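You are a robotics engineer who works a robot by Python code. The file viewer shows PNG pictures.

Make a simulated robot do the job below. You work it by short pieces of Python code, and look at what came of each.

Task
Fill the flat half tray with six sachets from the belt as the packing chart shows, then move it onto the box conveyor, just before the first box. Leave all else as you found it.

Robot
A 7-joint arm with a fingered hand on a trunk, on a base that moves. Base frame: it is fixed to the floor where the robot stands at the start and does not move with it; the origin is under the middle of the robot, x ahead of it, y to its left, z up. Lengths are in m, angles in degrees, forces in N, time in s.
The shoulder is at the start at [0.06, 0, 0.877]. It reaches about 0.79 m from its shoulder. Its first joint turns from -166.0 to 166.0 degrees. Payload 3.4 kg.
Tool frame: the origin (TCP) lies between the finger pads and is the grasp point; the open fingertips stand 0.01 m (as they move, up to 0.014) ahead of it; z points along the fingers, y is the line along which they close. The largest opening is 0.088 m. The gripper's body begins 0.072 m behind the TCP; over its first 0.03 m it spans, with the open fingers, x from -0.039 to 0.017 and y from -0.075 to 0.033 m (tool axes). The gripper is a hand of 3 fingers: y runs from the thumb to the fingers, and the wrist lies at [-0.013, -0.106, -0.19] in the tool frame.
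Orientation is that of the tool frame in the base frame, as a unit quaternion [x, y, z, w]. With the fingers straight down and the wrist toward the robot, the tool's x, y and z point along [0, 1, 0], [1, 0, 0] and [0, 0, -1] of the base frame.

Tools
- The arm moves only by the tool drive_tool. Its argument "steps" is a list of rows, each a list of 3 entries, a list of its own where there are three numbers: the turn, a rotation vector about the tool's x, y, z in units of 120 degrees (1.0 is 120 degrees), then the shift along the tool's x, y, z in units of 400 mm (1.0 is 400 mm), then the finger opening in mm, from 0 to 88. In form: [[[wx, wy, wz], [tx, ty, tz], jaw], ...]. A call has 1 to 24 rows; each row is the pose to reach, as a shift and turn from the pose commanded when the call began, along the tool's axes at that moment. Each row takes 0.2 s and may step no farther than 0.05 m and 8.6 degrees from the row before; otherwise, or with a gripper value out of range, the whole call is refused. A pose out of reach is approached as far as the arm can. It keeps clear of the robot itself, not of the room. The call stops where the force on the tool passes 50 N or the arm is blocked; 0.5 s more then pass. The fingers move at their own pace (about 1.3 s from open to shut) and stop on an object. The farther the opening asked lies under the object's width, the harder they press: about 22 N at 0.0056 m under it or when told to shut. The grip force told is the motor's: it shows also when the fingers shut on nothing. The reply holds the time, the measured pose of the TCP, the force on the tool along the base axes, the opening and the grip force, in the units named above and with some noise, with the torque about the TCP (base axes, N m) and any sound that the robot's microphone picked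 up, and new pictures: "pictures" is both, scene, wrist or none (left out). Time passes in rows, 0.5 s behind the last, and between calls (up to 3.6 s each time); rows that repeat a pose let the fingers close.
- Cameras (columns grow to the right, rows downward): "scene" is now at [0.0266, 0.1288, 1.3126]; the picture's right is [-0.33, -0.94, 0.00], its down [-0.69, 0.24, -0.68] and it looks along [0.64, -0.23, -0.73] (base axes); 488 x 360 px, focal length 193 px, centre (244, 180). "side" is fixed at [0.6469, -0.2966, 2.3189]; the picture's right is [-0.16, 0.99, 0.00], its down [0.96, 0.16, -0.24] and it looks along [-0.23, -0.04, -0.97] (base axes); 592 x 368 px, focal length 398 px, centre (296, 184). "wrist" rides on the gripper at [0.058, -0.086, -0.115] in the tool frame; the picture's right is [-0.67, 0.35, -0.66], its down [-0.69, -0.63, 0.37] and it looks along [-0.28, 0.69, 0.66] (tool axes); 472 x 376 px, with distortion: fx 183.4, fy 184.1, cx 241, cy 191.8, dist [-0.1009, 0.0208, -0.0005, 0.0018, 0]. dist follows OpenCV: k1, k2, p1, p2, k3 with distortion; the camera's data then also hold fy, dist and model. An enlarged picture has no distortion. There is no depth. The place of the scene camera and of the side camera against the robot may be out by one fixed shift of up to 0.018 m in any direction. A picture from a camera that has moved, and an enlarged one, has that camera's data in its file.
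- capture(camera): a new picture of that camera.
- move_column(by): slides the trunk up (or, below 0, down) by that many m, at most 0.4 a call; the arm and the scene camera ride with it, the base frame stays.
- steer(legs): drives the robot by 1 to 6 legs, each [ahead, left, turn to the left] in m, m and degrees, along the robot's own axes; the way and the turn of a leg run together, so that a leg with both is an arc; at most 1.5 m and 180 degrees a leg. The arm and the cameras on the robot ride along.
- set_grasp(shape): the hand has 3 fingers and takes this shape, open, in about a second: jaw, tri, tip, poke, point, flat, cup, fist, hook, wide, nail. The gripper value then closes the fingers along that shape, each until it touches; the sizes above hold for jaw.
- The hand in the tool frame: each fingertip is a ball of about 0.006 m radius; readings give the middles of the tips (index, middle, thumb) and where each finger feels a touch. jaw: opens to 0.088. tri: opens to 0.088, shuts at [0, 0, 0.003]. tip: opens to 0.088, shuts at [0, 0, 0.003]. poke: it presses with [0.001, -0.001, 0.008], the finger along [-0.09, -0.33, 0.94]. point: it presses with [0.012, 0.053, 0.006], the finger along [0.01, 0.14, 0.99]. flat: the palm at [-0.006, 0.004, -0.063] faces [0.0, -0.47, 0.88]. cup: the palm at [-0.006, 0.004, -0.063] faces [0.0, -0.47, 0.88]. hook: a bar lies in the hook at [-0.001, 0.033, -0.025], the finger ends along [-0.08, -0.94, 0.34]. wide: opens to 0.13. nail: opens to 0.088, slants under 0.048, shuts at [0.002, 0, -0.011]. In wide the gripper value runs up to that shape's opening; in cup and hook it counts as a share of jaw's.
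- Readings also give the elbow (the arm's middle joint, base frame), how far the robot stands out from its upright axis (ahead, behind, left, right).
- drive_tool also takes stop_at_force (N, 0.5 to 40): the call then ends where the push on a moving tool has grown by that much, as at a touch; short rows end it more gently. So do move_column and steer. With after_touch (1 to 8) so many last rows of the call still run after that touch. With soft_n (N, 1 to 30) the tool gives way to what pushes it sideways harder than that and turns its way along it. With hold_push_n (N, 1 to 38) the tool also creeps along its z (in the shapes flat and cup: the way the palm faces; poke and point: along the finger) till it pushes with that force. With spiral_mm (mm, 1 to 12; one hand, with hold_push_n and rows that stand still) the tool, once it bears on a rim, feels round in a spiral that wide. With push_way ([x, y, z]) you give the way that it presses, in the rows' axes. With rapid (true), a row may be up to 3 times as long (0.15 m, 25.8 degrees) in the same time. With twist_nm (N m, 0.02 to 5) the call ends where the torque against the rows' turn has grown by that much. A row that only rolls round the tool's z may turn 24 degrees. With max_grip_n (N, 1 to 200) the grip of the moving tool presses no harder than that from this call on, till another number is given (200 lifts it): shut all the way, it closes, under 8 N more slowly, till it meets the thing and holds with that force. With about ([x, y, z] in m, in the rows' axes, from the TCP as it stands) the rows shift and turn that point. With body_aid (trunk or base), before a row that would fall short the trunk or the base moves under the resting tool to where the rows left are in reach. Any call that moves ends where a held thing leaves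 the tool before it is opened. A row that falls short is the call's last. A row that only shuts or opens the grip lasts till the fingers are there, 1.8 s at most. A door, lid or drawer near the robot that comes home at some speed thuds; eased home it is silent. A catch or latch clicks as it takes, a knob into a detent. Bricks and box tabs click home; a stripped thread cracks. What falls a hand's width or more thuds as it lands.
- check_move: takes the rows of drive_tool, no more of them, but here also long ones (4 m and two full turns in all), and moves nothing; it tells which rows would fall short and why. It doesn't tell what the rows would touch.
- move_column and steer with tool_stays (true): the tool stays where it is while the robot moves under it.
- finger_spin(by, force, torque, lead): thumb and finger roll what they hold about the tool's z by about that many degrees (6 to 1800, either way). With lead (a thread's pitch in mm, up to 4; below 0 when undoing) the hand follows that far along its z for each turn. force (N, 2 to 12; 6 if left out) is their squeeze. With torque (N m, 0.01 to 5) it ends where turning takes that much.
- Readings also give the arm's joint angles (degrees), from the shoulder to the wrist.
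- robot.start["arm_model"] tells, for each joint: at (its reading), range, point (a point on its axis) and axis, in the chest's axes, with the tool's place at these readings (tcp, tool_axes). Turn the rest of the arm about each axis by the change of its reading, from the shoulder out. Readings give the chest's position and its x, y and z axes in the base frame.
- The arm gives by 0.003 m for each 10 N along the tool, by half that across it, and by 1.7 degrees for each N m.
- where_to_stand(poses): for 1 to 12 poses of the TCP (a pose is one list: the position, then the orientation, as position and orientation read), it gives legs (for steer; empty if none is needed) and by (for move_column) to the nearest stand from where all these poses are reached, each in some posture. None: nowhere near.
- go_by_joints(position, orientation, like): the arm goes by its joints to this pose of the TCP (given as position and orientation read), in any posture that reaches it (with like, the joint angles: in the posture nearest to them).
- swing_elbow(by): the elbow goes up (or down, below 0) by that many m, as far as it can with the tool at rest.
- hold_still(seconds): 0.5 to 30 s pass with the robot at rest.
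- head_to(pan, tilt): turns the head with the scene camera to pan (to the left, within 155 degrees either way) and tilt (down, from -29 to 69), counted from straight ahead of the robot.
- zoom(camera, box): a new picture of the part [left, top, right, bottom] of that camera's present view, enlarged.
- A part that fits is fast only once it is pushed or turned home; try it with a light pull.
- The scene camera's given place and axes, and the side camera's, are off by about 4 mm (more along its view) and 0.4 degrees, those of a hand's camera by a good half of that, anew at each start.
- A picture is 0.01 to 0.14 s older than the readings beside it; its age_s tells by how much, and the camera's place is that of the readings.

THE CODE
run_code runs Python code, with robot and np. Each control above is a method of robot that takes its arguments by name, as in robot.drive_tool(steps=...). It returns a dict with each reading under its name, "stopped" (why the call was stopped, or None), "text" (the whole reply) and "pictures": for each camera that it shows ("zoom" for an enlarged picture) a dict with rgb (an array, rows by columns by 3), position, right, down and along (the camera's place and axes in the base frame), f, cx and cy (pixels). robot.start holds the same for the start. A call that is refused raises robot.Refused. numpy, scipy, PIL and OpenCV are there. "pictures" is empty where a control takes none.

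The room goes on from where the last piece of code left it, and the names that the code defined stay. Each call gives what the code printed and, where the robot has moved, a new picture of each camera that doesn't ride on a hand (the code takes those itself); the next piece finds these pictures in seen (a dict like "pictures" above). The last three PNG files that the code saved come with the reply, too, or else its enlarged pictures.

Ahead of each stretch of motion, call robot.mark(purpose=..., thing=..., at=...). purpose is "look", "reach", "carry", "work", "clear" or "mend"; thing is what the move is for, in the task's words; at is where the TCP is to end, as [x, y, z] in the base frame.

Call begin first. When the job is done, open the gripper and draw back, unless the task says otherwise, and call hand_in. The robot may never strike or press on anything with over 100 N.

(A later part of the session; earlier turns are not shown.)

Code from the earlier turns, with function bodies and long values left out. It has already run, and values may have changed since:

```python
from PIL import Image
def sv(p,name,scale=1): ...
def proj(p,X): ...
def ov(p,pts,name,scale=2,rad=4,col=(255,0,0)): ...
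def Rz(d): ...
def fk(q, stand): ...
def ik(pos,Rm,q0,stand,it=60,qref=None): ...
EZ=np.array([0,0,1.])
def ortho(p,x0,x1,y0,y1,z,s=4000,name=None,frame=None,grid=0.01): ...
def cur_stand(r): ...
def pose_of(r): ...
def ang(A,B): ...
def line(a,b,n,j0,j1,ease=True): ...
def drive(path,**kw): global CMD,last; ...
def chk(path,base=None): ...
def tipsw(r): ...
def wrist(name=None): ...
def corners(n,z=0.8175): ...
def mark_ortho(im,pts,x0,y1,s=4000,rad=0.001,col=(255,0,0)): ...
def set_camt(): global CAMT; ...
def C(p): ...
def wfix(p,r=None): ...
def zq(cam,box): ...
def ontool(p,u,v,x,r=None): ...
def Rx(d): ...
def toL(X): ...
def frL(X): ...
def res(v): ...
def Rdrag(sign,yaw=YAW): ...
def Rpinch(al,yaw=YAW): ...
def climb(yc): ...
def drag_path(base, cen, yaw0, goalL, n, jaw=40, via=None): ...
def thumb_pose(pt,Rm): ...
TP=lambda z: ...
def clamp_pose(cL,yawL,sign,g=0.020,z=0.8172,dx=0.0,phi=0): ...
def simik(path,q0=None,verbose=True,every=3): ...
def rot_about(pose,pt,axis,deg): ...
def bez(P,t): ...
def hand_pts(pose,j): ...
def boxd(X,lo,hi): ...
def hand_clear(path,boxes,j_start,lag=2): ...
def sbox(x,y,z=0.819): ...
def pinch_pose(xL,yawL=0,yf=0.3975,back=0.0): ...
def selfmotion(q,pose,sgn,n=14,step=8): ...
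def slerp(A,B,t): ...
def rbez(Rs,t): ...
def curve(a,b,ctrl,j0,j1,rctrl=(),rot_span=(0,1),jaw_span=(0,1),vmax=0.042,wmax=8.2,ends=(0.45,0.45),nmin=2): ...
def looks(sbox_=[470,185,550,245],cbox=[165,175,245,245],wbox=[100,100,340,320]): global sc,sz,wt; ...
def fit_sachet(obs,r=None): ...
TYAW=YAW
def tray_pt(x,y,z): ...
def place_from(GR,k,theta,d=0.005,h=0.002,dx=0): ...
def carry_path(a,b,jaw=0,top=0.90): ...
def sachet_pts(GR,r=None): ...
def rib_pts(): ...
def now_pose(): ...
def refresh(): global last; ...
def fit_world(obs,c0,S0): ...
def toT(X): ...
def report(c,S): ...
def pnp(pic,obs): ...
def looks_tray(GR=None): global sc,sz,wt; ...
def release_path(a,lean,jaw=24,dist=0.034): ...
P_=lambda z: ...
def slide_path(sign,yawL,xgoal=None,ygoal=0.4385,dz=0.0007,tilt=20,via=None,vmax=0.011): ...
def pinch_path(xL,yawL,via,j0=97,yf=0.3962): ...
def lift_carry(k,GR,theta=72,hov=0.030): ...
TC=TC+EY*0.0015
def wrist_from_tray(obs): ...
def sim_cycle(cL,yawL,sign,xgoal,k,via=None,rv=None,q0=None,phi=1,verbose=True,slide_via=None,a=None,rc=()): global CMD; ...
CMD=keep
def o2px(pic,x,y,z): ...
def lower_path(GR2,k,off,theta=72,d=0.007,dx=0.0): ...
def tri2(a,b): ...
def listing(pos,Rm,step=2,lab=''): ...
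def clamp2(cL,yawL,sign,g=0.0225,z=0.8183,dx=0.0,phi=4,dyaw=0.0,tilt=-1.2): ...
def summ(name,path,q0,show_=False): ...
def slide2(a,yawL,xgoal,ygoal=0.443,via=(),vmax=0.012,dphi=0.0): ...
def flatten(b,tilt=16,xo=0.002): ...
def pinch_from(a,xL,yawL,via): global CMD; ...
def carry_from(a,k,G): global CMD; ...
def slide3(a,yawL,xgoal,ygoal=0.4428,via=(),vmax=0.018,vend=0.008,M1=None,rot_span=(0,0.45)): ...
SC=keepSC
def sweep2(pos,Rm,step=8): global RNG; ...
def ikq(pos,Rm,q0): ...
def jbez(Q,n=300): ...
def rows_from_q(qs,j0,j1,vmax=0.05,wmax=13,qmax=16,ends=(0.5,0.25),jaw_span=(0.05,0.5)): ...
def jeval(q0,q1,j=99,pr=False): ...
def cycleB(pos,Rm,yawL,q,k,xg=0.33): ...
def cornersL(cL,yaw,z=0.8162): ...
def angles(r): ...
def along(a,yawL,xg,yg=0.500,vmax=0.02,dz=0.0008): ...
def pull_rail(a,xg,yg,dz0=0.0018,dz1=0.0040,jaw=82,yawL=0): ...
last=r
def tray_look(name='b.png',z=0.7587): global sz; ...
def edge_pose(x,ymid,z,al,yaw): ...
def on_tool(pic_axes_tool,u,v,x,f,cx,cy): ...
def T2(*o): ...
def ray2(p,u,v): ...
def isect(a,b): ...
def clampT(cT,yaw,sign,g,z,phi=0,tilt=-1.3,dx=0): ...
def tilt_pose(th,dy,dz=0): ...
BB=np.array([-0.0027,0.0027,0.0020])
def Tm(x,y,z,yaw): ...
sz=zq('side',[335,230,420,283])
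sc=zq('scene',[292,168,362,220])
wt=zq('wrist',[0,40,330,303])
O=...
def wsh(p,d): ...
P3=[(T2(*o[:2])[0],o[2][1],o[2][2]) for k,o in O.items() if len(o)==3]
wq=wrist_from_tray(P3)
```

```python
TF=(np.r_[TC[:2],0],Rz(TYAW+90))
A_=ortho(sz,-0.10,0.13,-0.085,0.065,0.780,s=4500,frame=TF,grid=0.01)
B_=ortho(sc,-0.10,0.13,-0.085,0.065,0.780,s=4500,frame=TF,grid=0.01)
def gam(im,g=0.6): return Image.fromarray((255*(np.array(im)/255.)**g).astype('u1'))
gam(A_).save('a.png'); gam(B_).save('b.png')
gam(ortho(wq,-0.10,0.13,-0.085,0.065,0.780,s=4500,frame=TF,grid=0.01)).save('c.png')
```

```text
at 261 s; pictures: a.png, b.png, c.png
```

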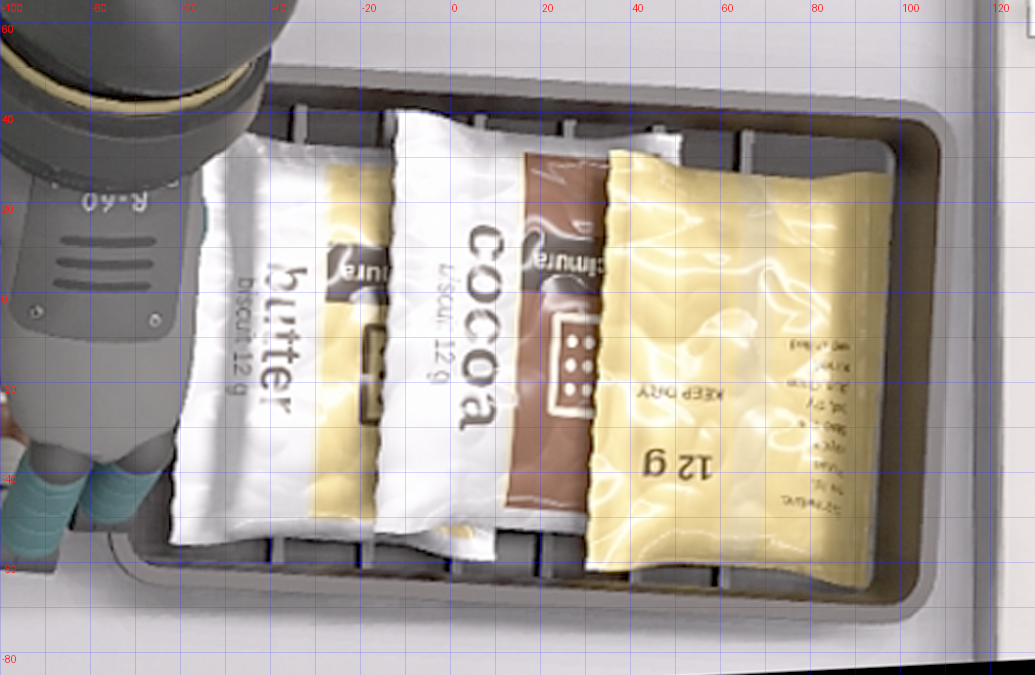

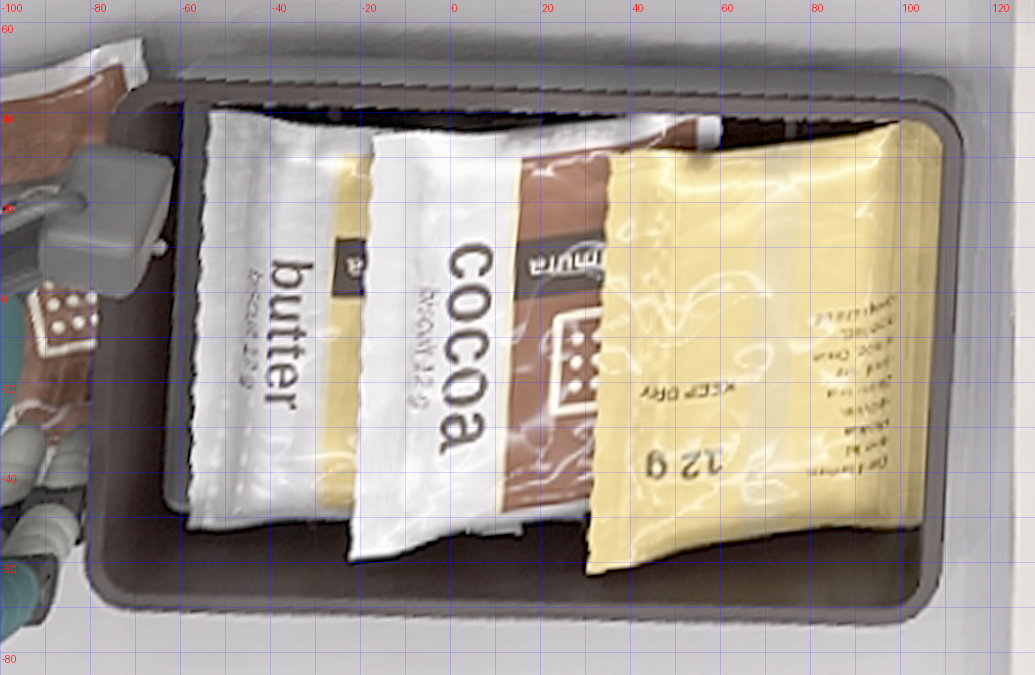

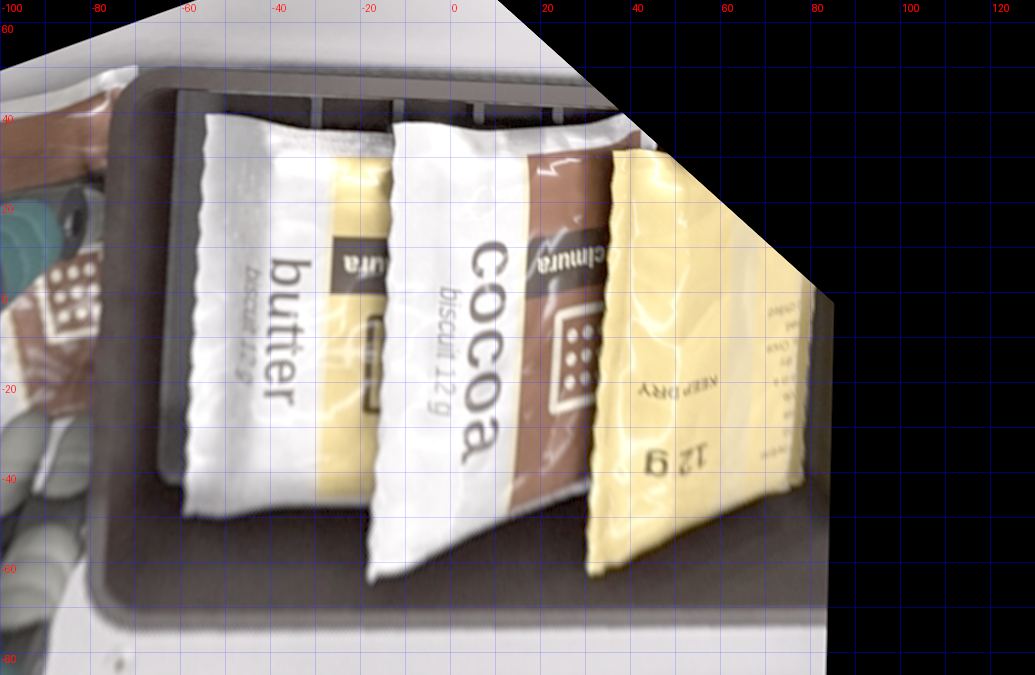

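```python
s3=zq('side',[330,235,470,368]); ortho(s3,-0.20,0.14,-0.30,0.09,0.752,s=2200,frame=TF,grid=0.02,name='a.png')
def FP(xe,ye,yaw,u,z,al,h):
    "tool pose with the FINGER ball centre at u (from edge point xe,ye along the sachet), height z; h = half tip distance"
    F=Rz(TYAW+yaw); Rm=Rpinch(al,TYAW+yaw); P=tray_pt(xe,ye,z)+F@[0,u,0]
    return (P-Rm@np.array([-0.002,h,0.003])-BB,Rm)
BB=np.array([-0.0026,0.0038,0.0020])
st_=cur_stand(last); q=np.array(last['joint angles'])
for xe in (0.006,0.115,0.22):
  for yaw in (0,-12):
    for u,z in ((-0.010,0.755),(0.016,0.769)):
        w=FP(xe,-0.149,yaw,u,z,48,0.021); q2,e=ik(w[0],w[1],np.array([77.,83,72,84,107,-72,-91]),st_,it=80); P=fk(q2,st_)[2]
        print(xe,yaw,u,q2.round(0),'err %.4f'%e,'elb',P[3].round(3),'wr',P[5].round(3))
```

```text
0.006 0 -0.01 [ 74.  85.  70.  76. 105. -73. -98.] err 0.0000 elb [ 0.235 -0.168  1.071] wr [ 0.533 -0.201  0.981]
0.006 0 0.016 [ 75.  83.  71.  83. 105. -73. -92.] err 0.0000 elb [ 0.23  -0.17   1.083] wr [ 0.53  -0.175  0.995]
0.006 -12 -0.01 [ 75.  84.  69.  79. 105. -71. -85.] err 0.0000 elb [ 0.227 -0.172  1.076] wr [ 0.523 -0.199  0.981]
0.006 -12 0.016 [ 75.  82.  71.  85. 106. -71. -80.] err 0.0000 elb [ 0.227 -0.17   1.087] wr [ 0.526 -0.173  0.995]
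0.115 0 -0.01 [  34.   96.   73.   14.  109.  -82. -118.] err 0.0027 elb [ 0.362 -0.046  1.025] wr [ 0.637 -0.187  0.982]
0.115 0 0.016 [  44.   91.   73.   37.  108.  -80. -106.] err 0.0000 elb [ 0.34  -0.086  1.046] wr [ 0.638 -0.163  0.995]
0.115 -12 -0.01 [ 43.  93.  72.  29. 109. -79. -99.] err 0.0000 elb [ 0.343 -0.08   1.035] wr [ 0.632 -0.187  0.981]
0.115 -12 0.016 [ 46.  90.  72.  41. 109. -78. -92.] err 0.0000 elb [ 0.334 -0.093  1.05 ] wr [ 0.634 -0.161  0.995]
0.22 0 -0.01 [  35.   94.   73.   24.  108.  -74. -107.] err 0.0766 elb [ 0.361 -0.05   1.03 ] wr [ 0.654 -0.144  0.978]
0.22 0 0.016 [  33.   93.   73.   24.  108.  -76. -106.] err 0.0654 elb [ 0.366 -0.041  1.037] wr [ 0.664 -0.126  0.993]
0.22 -12 -0.01 [ 35.  94.  72.  24. 108. -74. -96.] err 0.0694 elb [ 0.361 -0.05   1.03 ] wr [ 0.654 -0.145  0.977]
0.22 -12 0.016 [ 33.  93.  72.  24. 109. -76. -94.] err 0.0623 elb [ 0.366 -0.041  1.036] wr [ 0.664 -0.125  0.991]
at 261 s; pictures: a.png
```

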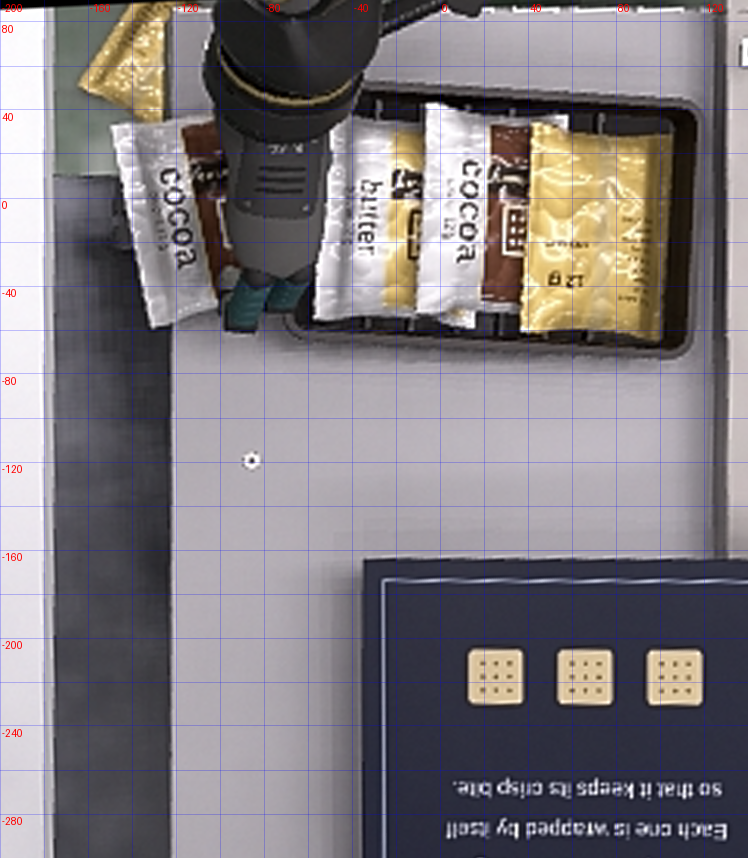

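```python
def hand_clearT(path,boxes,j_start):
    out=[]; j=j_start
    for w in path:
        j0=j; j+=np.clip(w[2]-j,-13,13)
        out.append(min(boxd(toT(X+BB),lo,hi)-r_ for jj in (j0,j,w[2]) for X,r_ in hand_pts(w,jj) for lo,hi in boxes))
    return np.round(np.array(out)*1000).astype(int)
def wrs(path,q0=None):
    st_=cur_stand(last); qs=simik(path,q0=q0,verbose=False); P=np.array([fk(q,st_)[2] for q in qs]); print('min wrist y %.3f, elbow y %.3f'%(P[:,5,1].min(),P[:,3,1].min())); return qs
E3=(0.007,-0.1425,11.0)
pre=FP(*E3,-0.0105,0.757,52,0.021)
tr=curve(CMD,pre,[CMD[0]+[0,-0.02,0.045],pre[0]+[0,0.0,0.05]],40,30,rot_span=(0.08,0.9),vmax=0.03,ends=(0.5,0.35))
qs=summ('tr',tr,last['joint angles']); wrs(tr)
print(hand_clearT(tr,[((-0.05,-0.078,0.75),(0.07,0.11,0.789))],40)); print(hand_clearT(tr,[((-0.02,-0.144,0.75),(0.03,-0.05,0.764))],40))
robot.mark(purpose='mend',thing='cocoa sachet under the tray',at=pre[0].tolist())
r=drive(tr)
print([ (toT(t+BB)*1000).round(1) for t in tipsw(r)])
wt=zq('wrist',[60,90,400,370]); sv(wt,'c.png',2)
sc=zq('scene',[310,168,380,220]); ov(C(sc),[t+BB for t in tipsw(r)],'a.png')
tray_look()
```

```text
tr 13 end [  71.   80.   66.   79.  106.  -69. -104.] lim 30 err 0.0000 pole 0.251 self 0.065 dq 5
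min wrist y -0.180, elbow y -0.183
[ 6 10 16 21 26 30 32 34 36 36 36 35 36]
[14 21 25 28 29 28 27 24 21 15  8  1  1]
{'time_s': 264.1, 'position': [0.541, -0.1446, 0.7702], 'orientation': [0.933, 0.142, -0.049, -0.327], 'ft_force': [0.4, 0.3, -0.2], 'gripper_width': 0.0315, 'grasp_force': 0.0, 'joint angles': [70.2, 79.7, 64.9, 77.7, 108.1, -68.7, -105.9], 'stopped': None}
[array([  17.5, -152.8,  756.2]), array([   3.9, -154.8,  756.9]), array([   6. , -118.7,  785.1])]
at 264 s; pictures: scene, side, c.png, a.png, b.png
```

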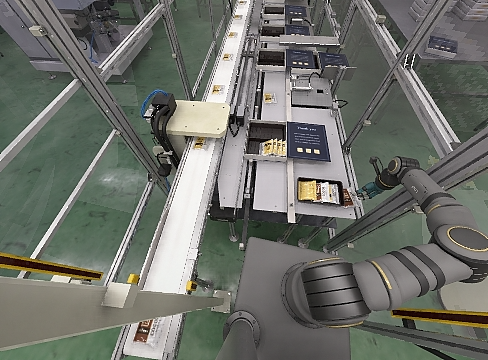

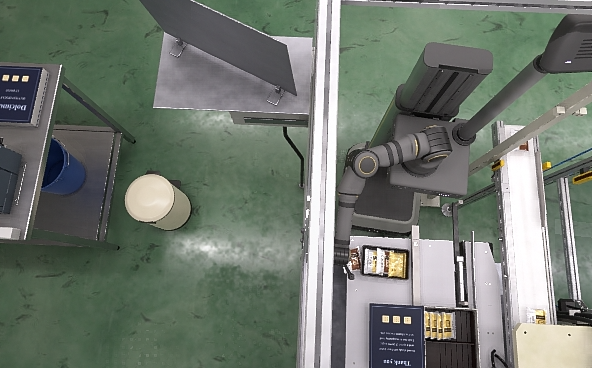

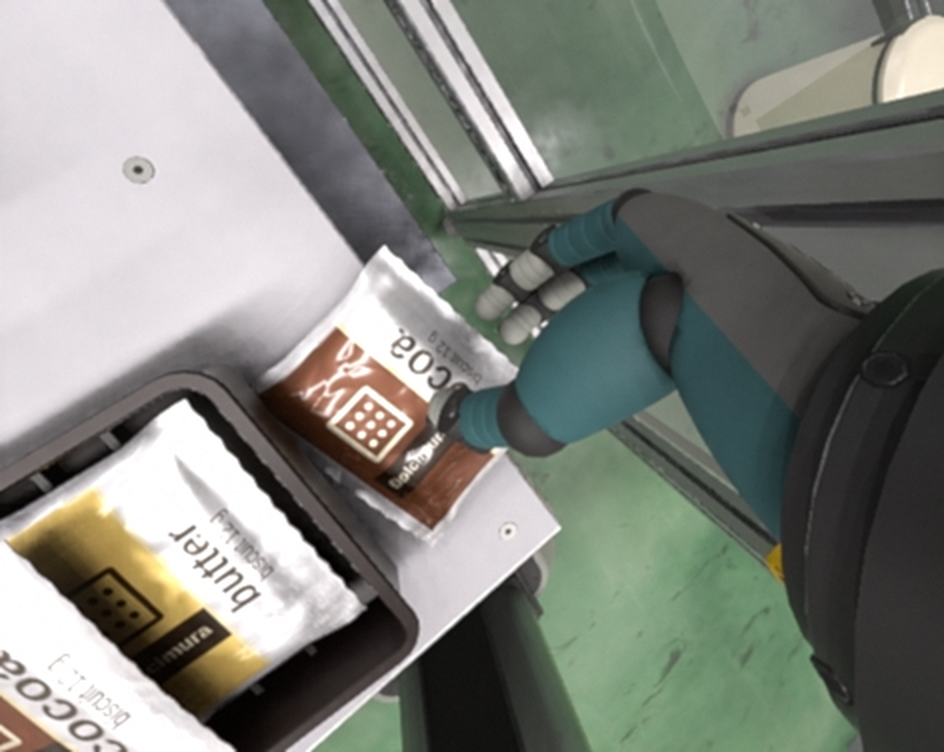

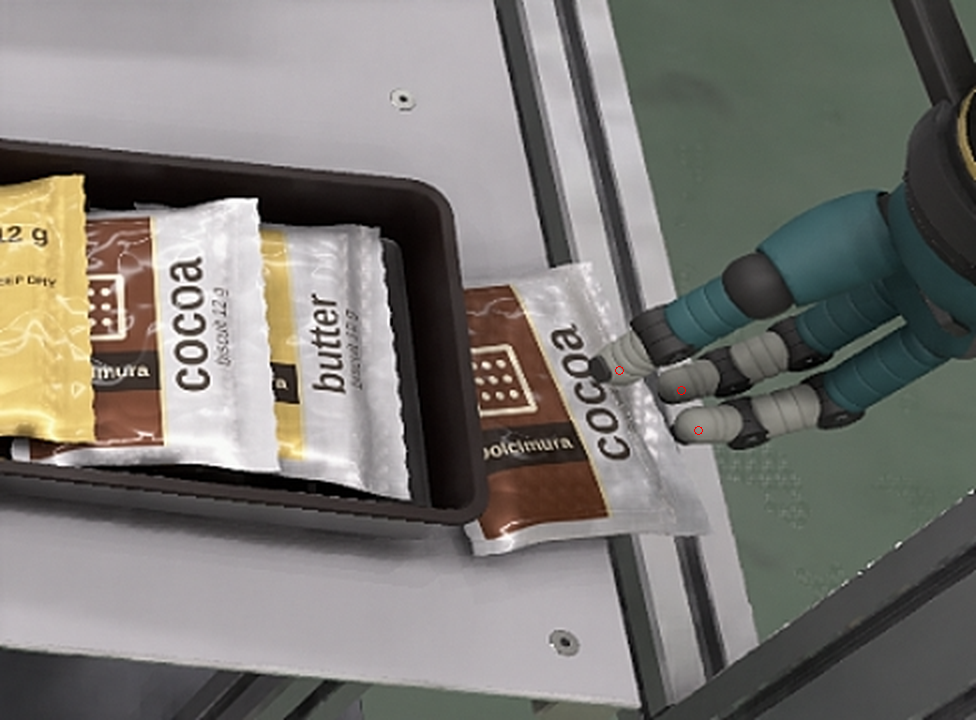

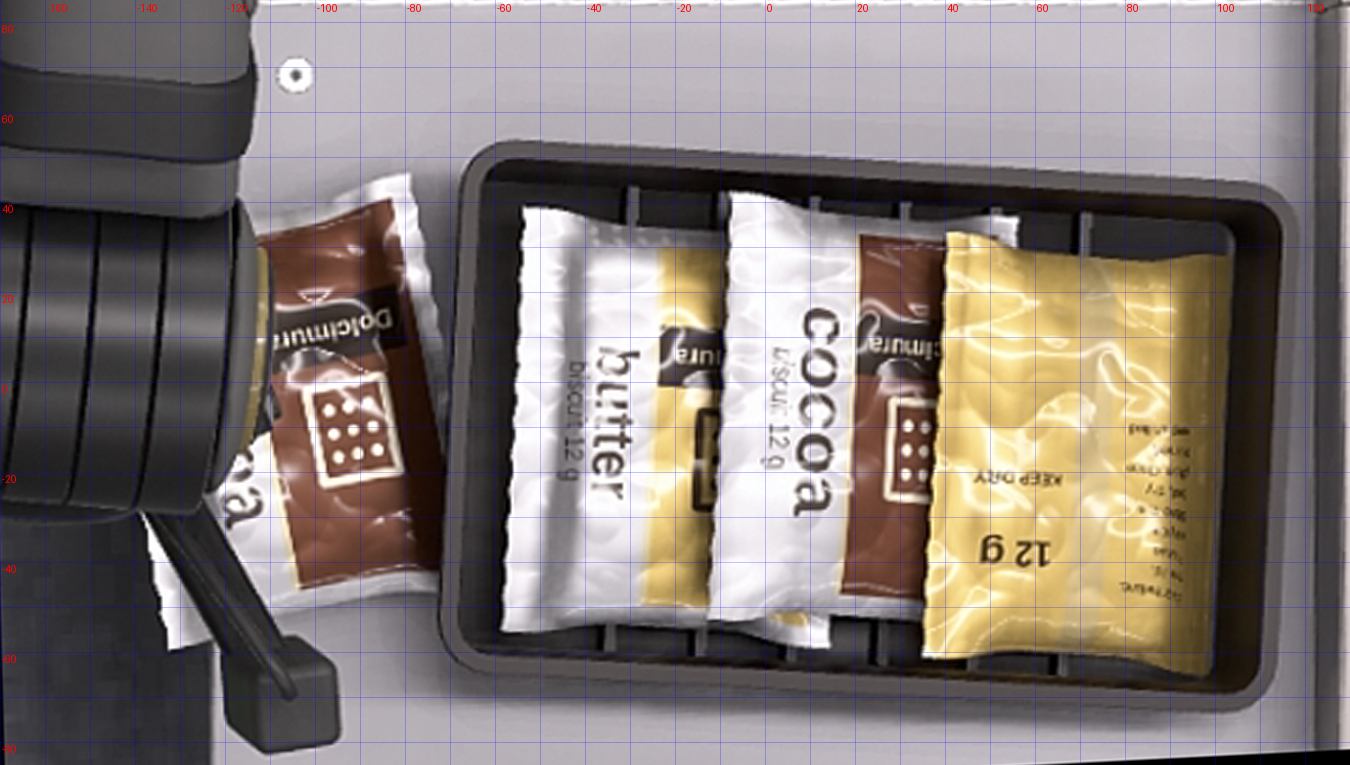

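```python
def Tp(x,y,z): return tray_pt(x/1000,y/1000,z/1000)
Xw=T2((sz,*(proj(C(sz),Tp(59,-132.5,758.7))*2)),(sc,592,262)); print(toT(Xw[0])*1000,Xw[1])
obs=[(Tp(-46.8,-78.5,760.5),432,540),(Xw[0],384,245),(Tp(55.8,-60.7,774.2),187,398),(Tp(-38.3,-54.4,777.3),365,607),(Tp(119,-86,752.3),138,169),(Tp(-68,-103.5,752.3),507,531)]
v=pnp(wt,obs); print('bias in T',(Rz(TYAW).T@v[:3]*1000).round(1))
```

```text
[  58.985  -132.4636  759.6   ] [0.0001 0.0001]
shift mm [-2.7  5.2  4.1] rot [-0.37 -0.    0.14] [-0.2  2.2 -0.3 -0.7 -0.9 -1.3  0.2  2.9  1.9  0.7 -1.  -4.4]
bias in T [-2.2  5.4  4.1]
at 264 s; pictures: none, as the robot has not moved
```

```python
BB=np.array([-0.0026,0.0048,0.0030])
UZ=[(-0.0092,0.753,52),(-0.006,0.748,51),(0.0,0.746,50),(0.0055,0.7468,49),(0.009,0.751,48),(0.011,0.757,48),(0.0137,0.763,48),(0.0158,0.7672,48),(0.0165,0.7686,48)]
path=[(*FP(*E3,u,z,al,0.022),30) for u,z,al in UZ]
wrs(path)
robot.mark(purpose='mend',thing='cocoa sachet under the tray',at=path[-1][0].tolist())
r=drive(path,max_grip_n=4)
print(angles(r),[ (toT(t+BB)*1000).round(1) for t in tipsw(r)])
wt=zq('wrist',[60,90,400,370]); sv(wt,'c.png',2)
sc=zq('scene',[310,168,380,220]); ov(C(sc),[t+BB for t in tipsw(r)],'a.png')
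tray_look()
```

```text
min wrist y -0.180, elbow y -0.163
{'time_s': 266.1, 'position': [0.5296, -0.1203, 0.7823], 'orientation': [0.922, 0.141, -0.055, -0.356], 'ft_force': [-0.1, -0.7, -0.1], 'gripper_width': 0.0315, 'grasp_force': 0.1, 'joint angles': [72.4, 79.0, 67.4, 82.3, 110.3, -70.8, -104.2], 'stopped': None}
None [array([   8.8, -125.3,  768.4]), array([  -4.9, -127.5,  769.1]), array([ -2.4, -93.2, 799.5])]
at 267 s; pictures: scene, side, c.png, a.png, b.png
```

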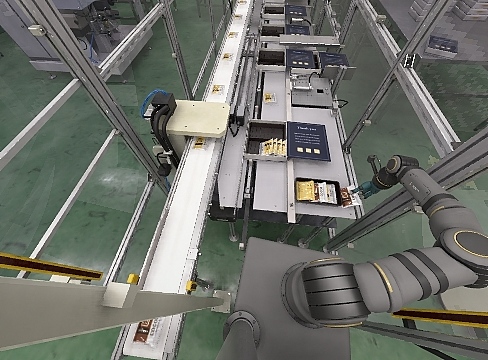

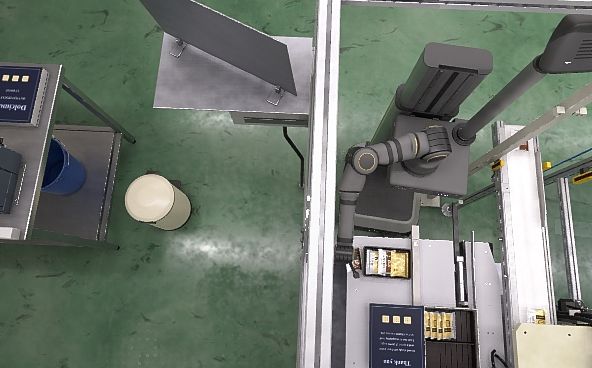

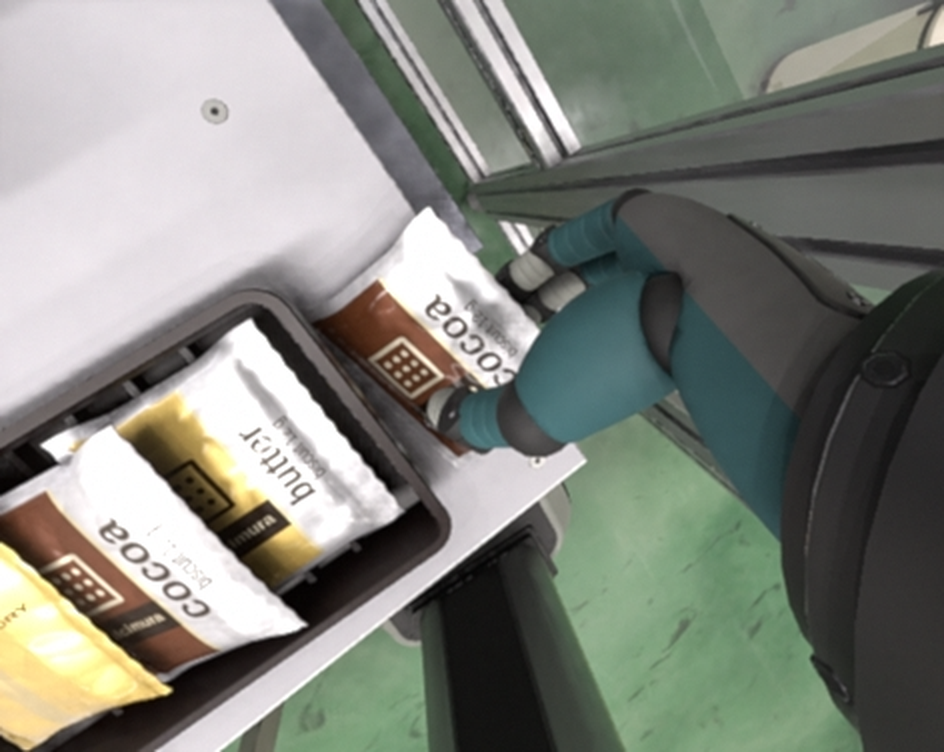

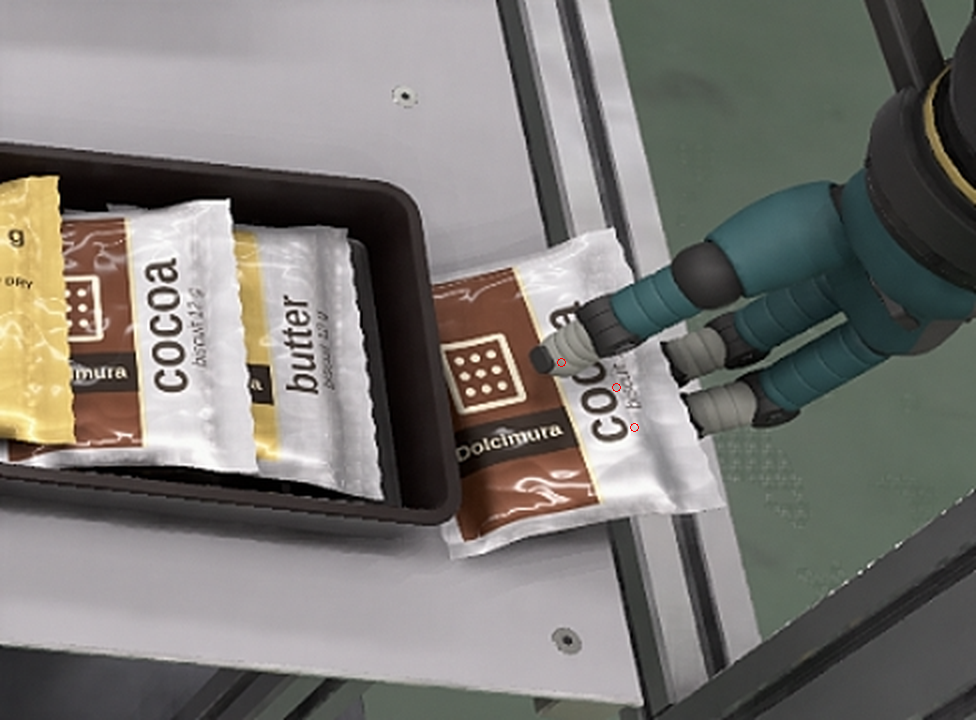

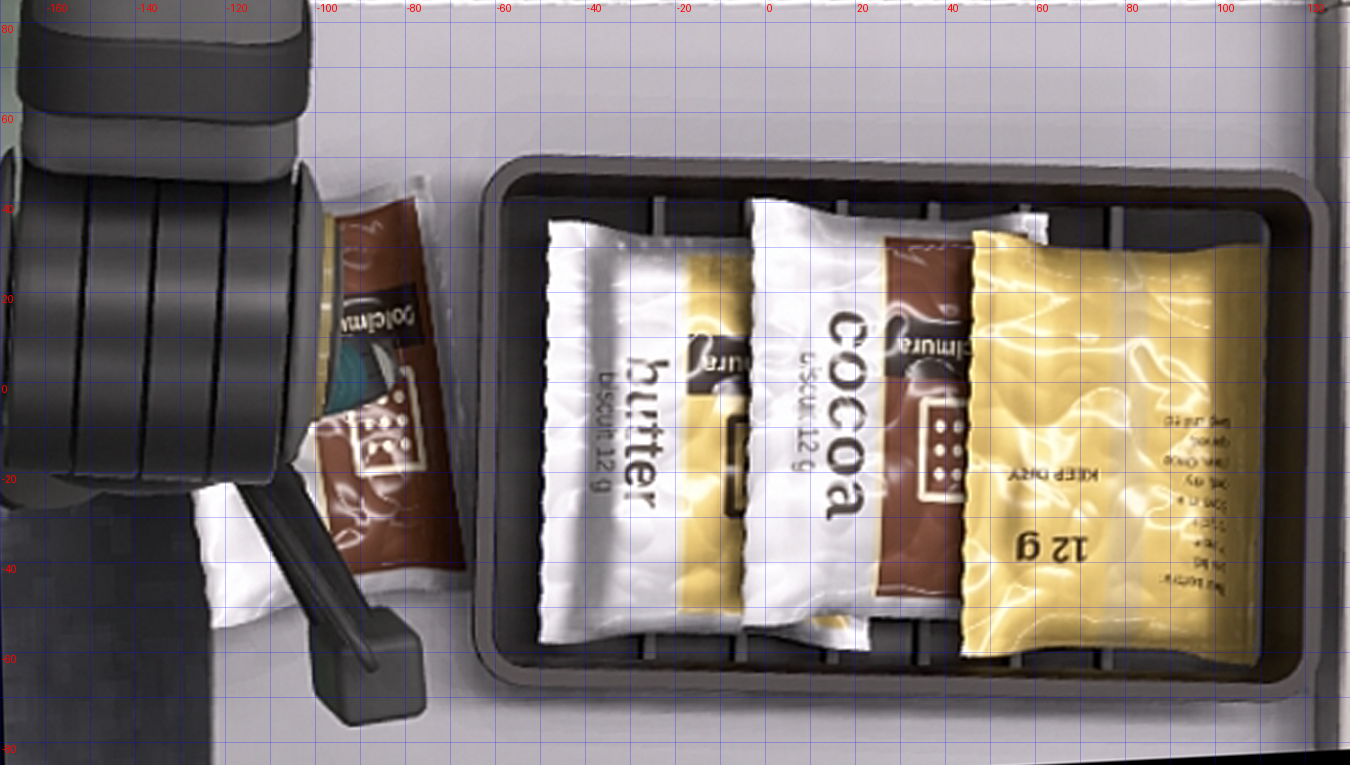

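```python
a=CMD; up=a[0]+EZ*0.001+Rz(TYAW+11)@[0.002,0.001,0]
r=drive([(up,a[1],0)]*2,max_grip_n=4)
print(r['text'])
wt=zq('wrist',[100,130,320,330]); sv(wt,'c.png',2)
sc=zq('scene',[310,168,380,220]); ov(C(sc),[t+BB for t in tipsw(r)],'a.png')
sz=zq('side',[335,230,420,283]); sv(sz,'b.png',2)
```

```text
{'time_s': 268.1, 'position': [0.5323, -0.1177, 0.7824], 'orientation': [0.922, 0.141, -0.055, -0.356], 'ft_force': [1.4, -0.8, 1.0], 'gripper_width': 0.0077, 'grasp_force': 0.0, 'joint angles': [72.1, 78.9, 67.5, 82.3, 110.4, -70.9, -103.9], 'stopped': None}
time_s: 268.1
position: [0.5323, -0.1177, 0.7824]
orientation: [0.922, 0.141, -0.055, -0.356]
ft_force: [1.4, -0.8, 1.0]
ft_torque: [0.01, 0.01, -0.01]
gripper_width: 0.0077
grasp_force: 0.0
shape: wide
fingertips: [[0.0057, 0.0098, 0.004], [-0.0088, 0.0098, 0.0036], [-0.0004, -0.0117, 0.0023]]
touch: [[0.0052, 0.0057, 0.003], [-0.0088, 0.0054, 0.0024], [-0.0006, -0.007, 0.004]]
joint angles: [72.1, 78.9, 67.5, 82.3, 110.4, -70.9, -103.9]
elbow: [0.2393, -0.1617, 1.0919]
joints allow a turn about the tool's z of: [60.0, -60.0]
trunk travel left (down, up): [-0.533, 0.057]
robot x, y, heading: [0.0706, 0.0724, -0.0]
stands out: [0.543, 0.279, 0.279, 0.315]
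chest position: [0.0686, 0.0739, 1.0572]
chest axes: [[1.0, 0.0, 0.0002], [0.0, 1.0, 0.0002], [-0.0002, -0.0002, 1.0]]
head pan, tilt: [11.9, 57.9]
at 268 s; pictures: scene, side, c.png, a.png, b.png
```

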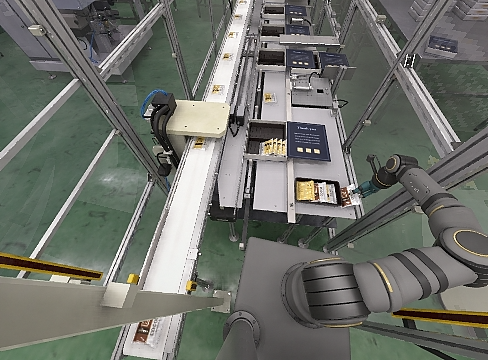

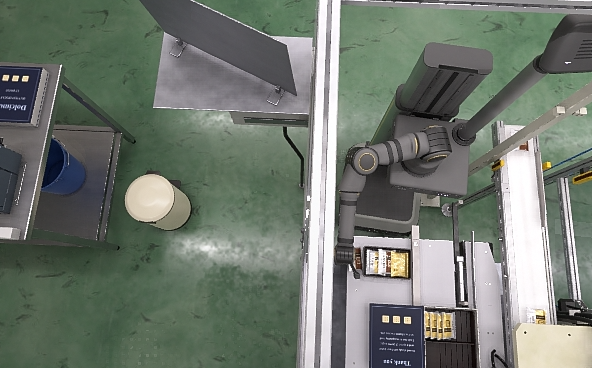

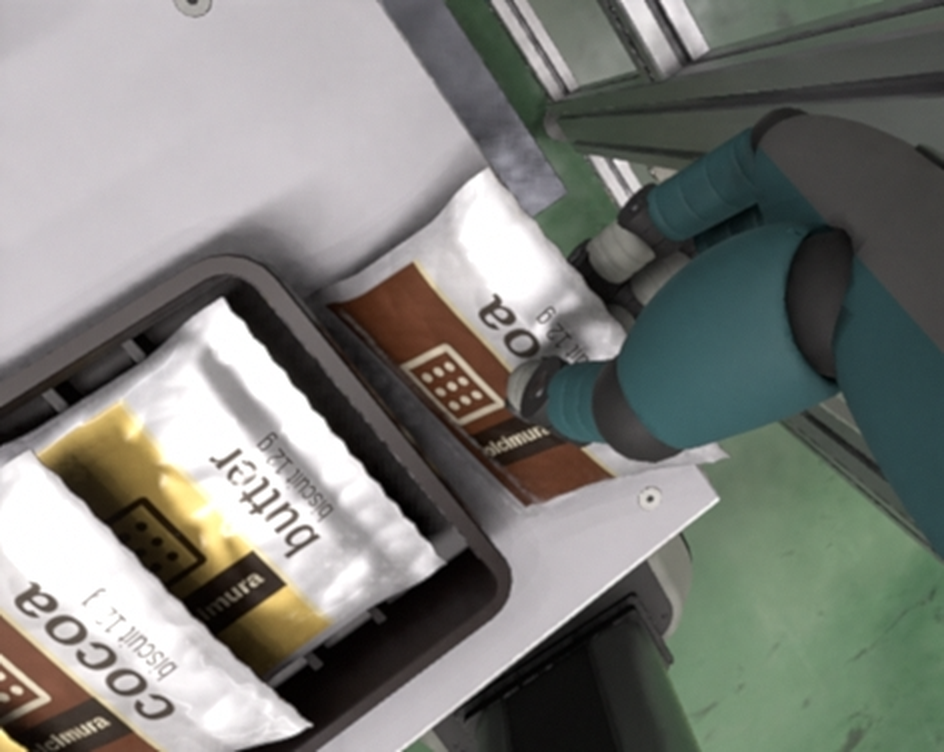

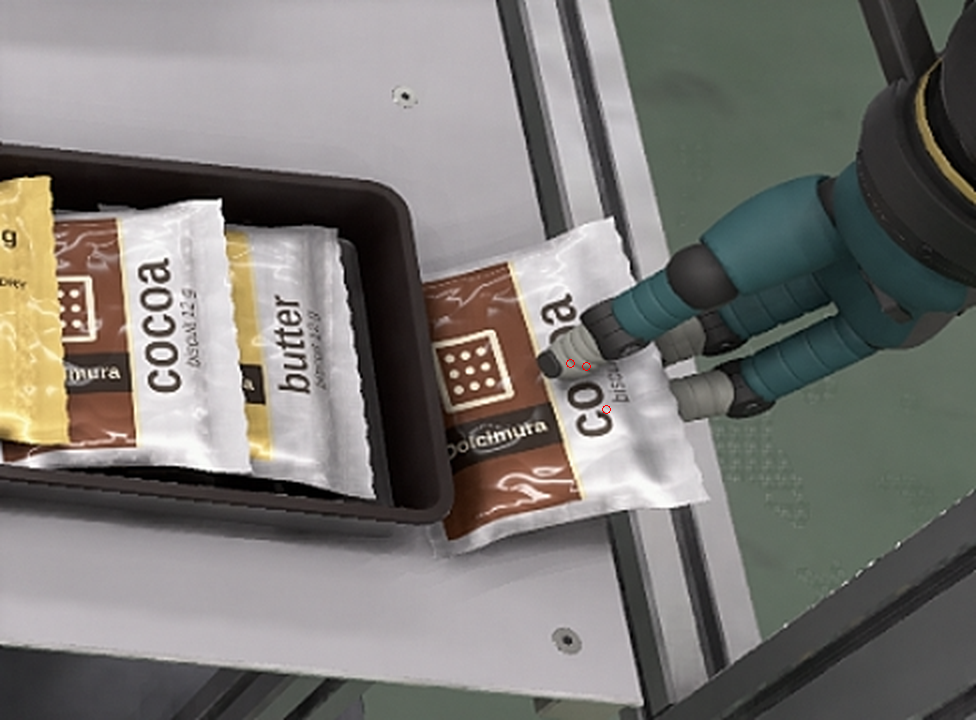

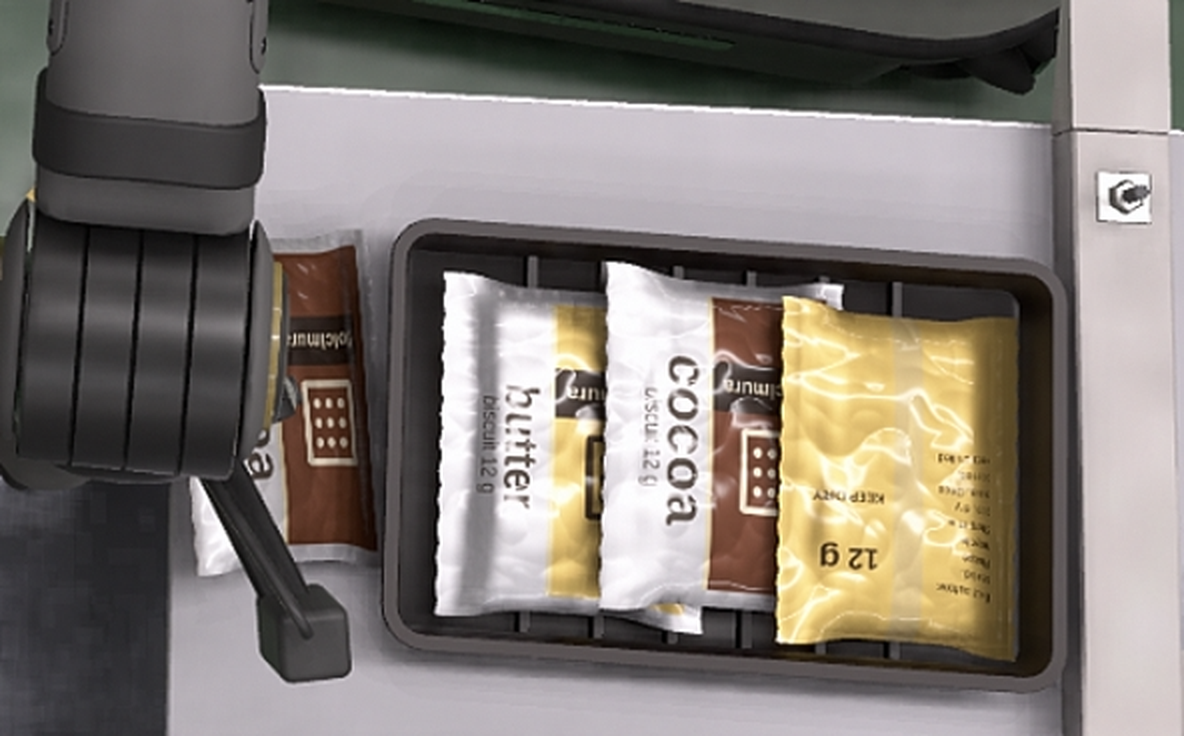

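```python
wq=wsh(wt,BB)
S0=Rz(TYAW+11)@Rx(-36); c0=Tp(8,-100,775)
obs=[('w+',sc,612,217),('w-',sc,710,499),('w+',sz,199,575),('c-',sz,372,228),('w+',wq,487,170),('w-',wq,729,458),('c+',wq,311,291)]
c,S=fit_world(obs,c0,S0); report(c,S)
p,M=pose_of(last); G3=(M.T@(c-p-BB),M.T@S); print(G3)
print([ (toT(t+BB)*1000).round(1) for t in tipsw(last)])
```

```text
res [ 0.2  0.8 -0.5 -0.6 -0.7 -0.  -1.9  0.3  0.1 -0.9 -0.4  1.1 -1.1  1.1]
c+ [ 45.7 -62.3 750.6]
c- [-46.9 -69.4 753.6]
w+ [  51.6 -120.2  794.6]
w- [ -41.1 -127.3  797.7]
tilt 37.2
(array([ 0.001 , -0.0038,  0.0187]), array([[ 0.9926,  0.0743,  0.0961],
       [ 0.1082, -0.1821, -0.9773],
       [-0.0551,  0.9805, -0.1888]]))
[array([  10.8, -113.4,  775.8]), array([  -3.4, -116.5,  776.2]), array([   2. , -100.1,  791.6])]
at 268 s; pictures: none, as the robot has not moved
```

```python
def held_pose(G,xf,yf,zf,theta,yaw=0):
    "tool pose (reading frame) that puts the held sachet's foot middle at T(xf,yf,zf), sloping up toward -y by theta"
    S=Rz(TYAW+yaw)@Rx(-theta); cen=tray_pt(xf,yf,zf)-S[:,1]*0.0365; M=S@G[1].T; return (cen-M@G[0]-BB,M)
def finger_at(y,z,M,x,h=0.0225): return (tray_pt(x,y,z)-M@np.array([-0.002,h,0.003])-BB,M)
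def park_rows(G,xf,a,via):
    st=held_pose(G,xf,-0.075,0.7535,37); M=st[1]
    f0=toT(st[0]+BB+M@np.array([-0.002,0.0098,0.003])); print('finger at set-down',(f0*1000).round(1),'alpha',np.degrees(np.arcsin(-M[2,2])).round(1))
    go=curve(a,st,via(st),0,0,vmax=0.022,wmax=5,ends=(0.4,0.3))
    rel=[(*finger_at(-0.1315,0.7675,M,f0[0]),30)]*2+[(*finger_at(y,z,M,f0[0]),30) for y,z in ((-0.1325,0.763),(-0.1335,0.756),(-0.1338,0.749),(-0.1340,0.7440))]
    return go,rel,f0[0],M
go,rel,fx,Mp=park_rows(G3,0.078,CMD,lambda st:[CMD[0]+[0.002,-0.014,0.010],st[0]+[-0.005,-0.002,0.012]])
qs=summ('park',go+rel,last['joint angles']); wrs(go+rel)
for w in go: print([(toT(w[0]+BB+w[1]@(G3[0]+G3[1]@np.array(SC[k])))*1000).round(0) for k in ('c+','c-')])
print(chk(go+rel))
```

```text
finger at set-down [  77.3 -125.   777.9] alpha 47.8
park 12 end [  56.   87.   67.   57.  111.  -72. -107.] lim 31 err 0.0000 pole 0.251 self 0.050 dq 6
min wrist y -0.176, elbow y -0.162
[array([ 51., -68., 756.]), array([-42., -74., 758.])]
[array([ 65., -73., 759.]), array([-27., -77., 761.])]
[array([ 86., -75., 761.]), array([ -7., -78., 762.])]
[array([106., -75., 760.]), array([ 13., -77., 761.])]
[array([120., -75., 757.]), array([ 27., -76., 757.])]
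[array([125., -75., 754.]), array([ 32., -75., 754.])]
every row is in reach
fingertips at the last pose, as now bent (base frame): [[0.612, -0.122, 0.749], [0.598, -0.126, 0.749], [0.603, -0.109, 0.764]]
at 268 s; pictures: scene, side
```

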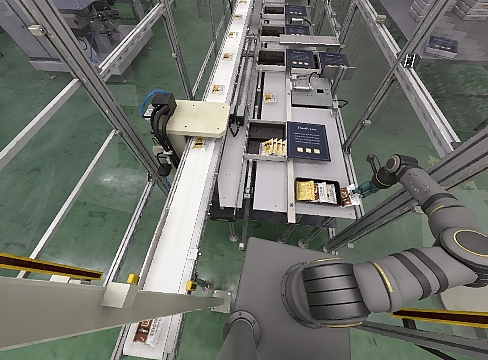

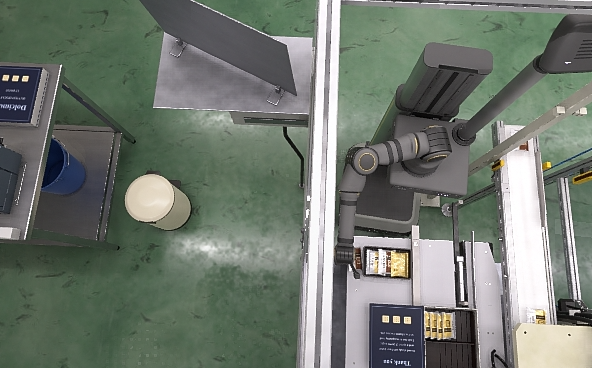

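```python
robot.mark(purpose='mend',thing='cocoa sachet',at=go[-1][0].tolist())
r=drive(go,max_grip_n=4)
pts=[r_+BB for r_ in sachet_pts(G3)]
sz=zq('side',[335,240,425,296]); ov(C(sz),pts,'b.png')
sc=zq('scene',[305,150,375,202]); ov(C(sc),pts,'a.png')
print([(toT(p)*1000).round(1) for p in pts])
```

```text
{'time_s': 269.8, 'position': [0.6073, -0.1193, 0.7848], 'orientation': [0.925, 0.112, -0.027, -0.363], 'ft_force': [-0.5, -0.2, 0.5], 'gripper_width': 0.0039, 'grasp_force': 4.4, 'joint angles': [56.6, 84.8, 68.1, 57.4, 112.7, -74.6, -107.4], 'stopped': None}
[array([124.6, -74.9, 754.9]), array([ 31.6, -75.1, 755. ]), array([ 124.8, -133.6,  798.3]), array([  31.8, -133.7,  798.5])]
at 270 s; pictures: scene, side, b.png, a.png
```

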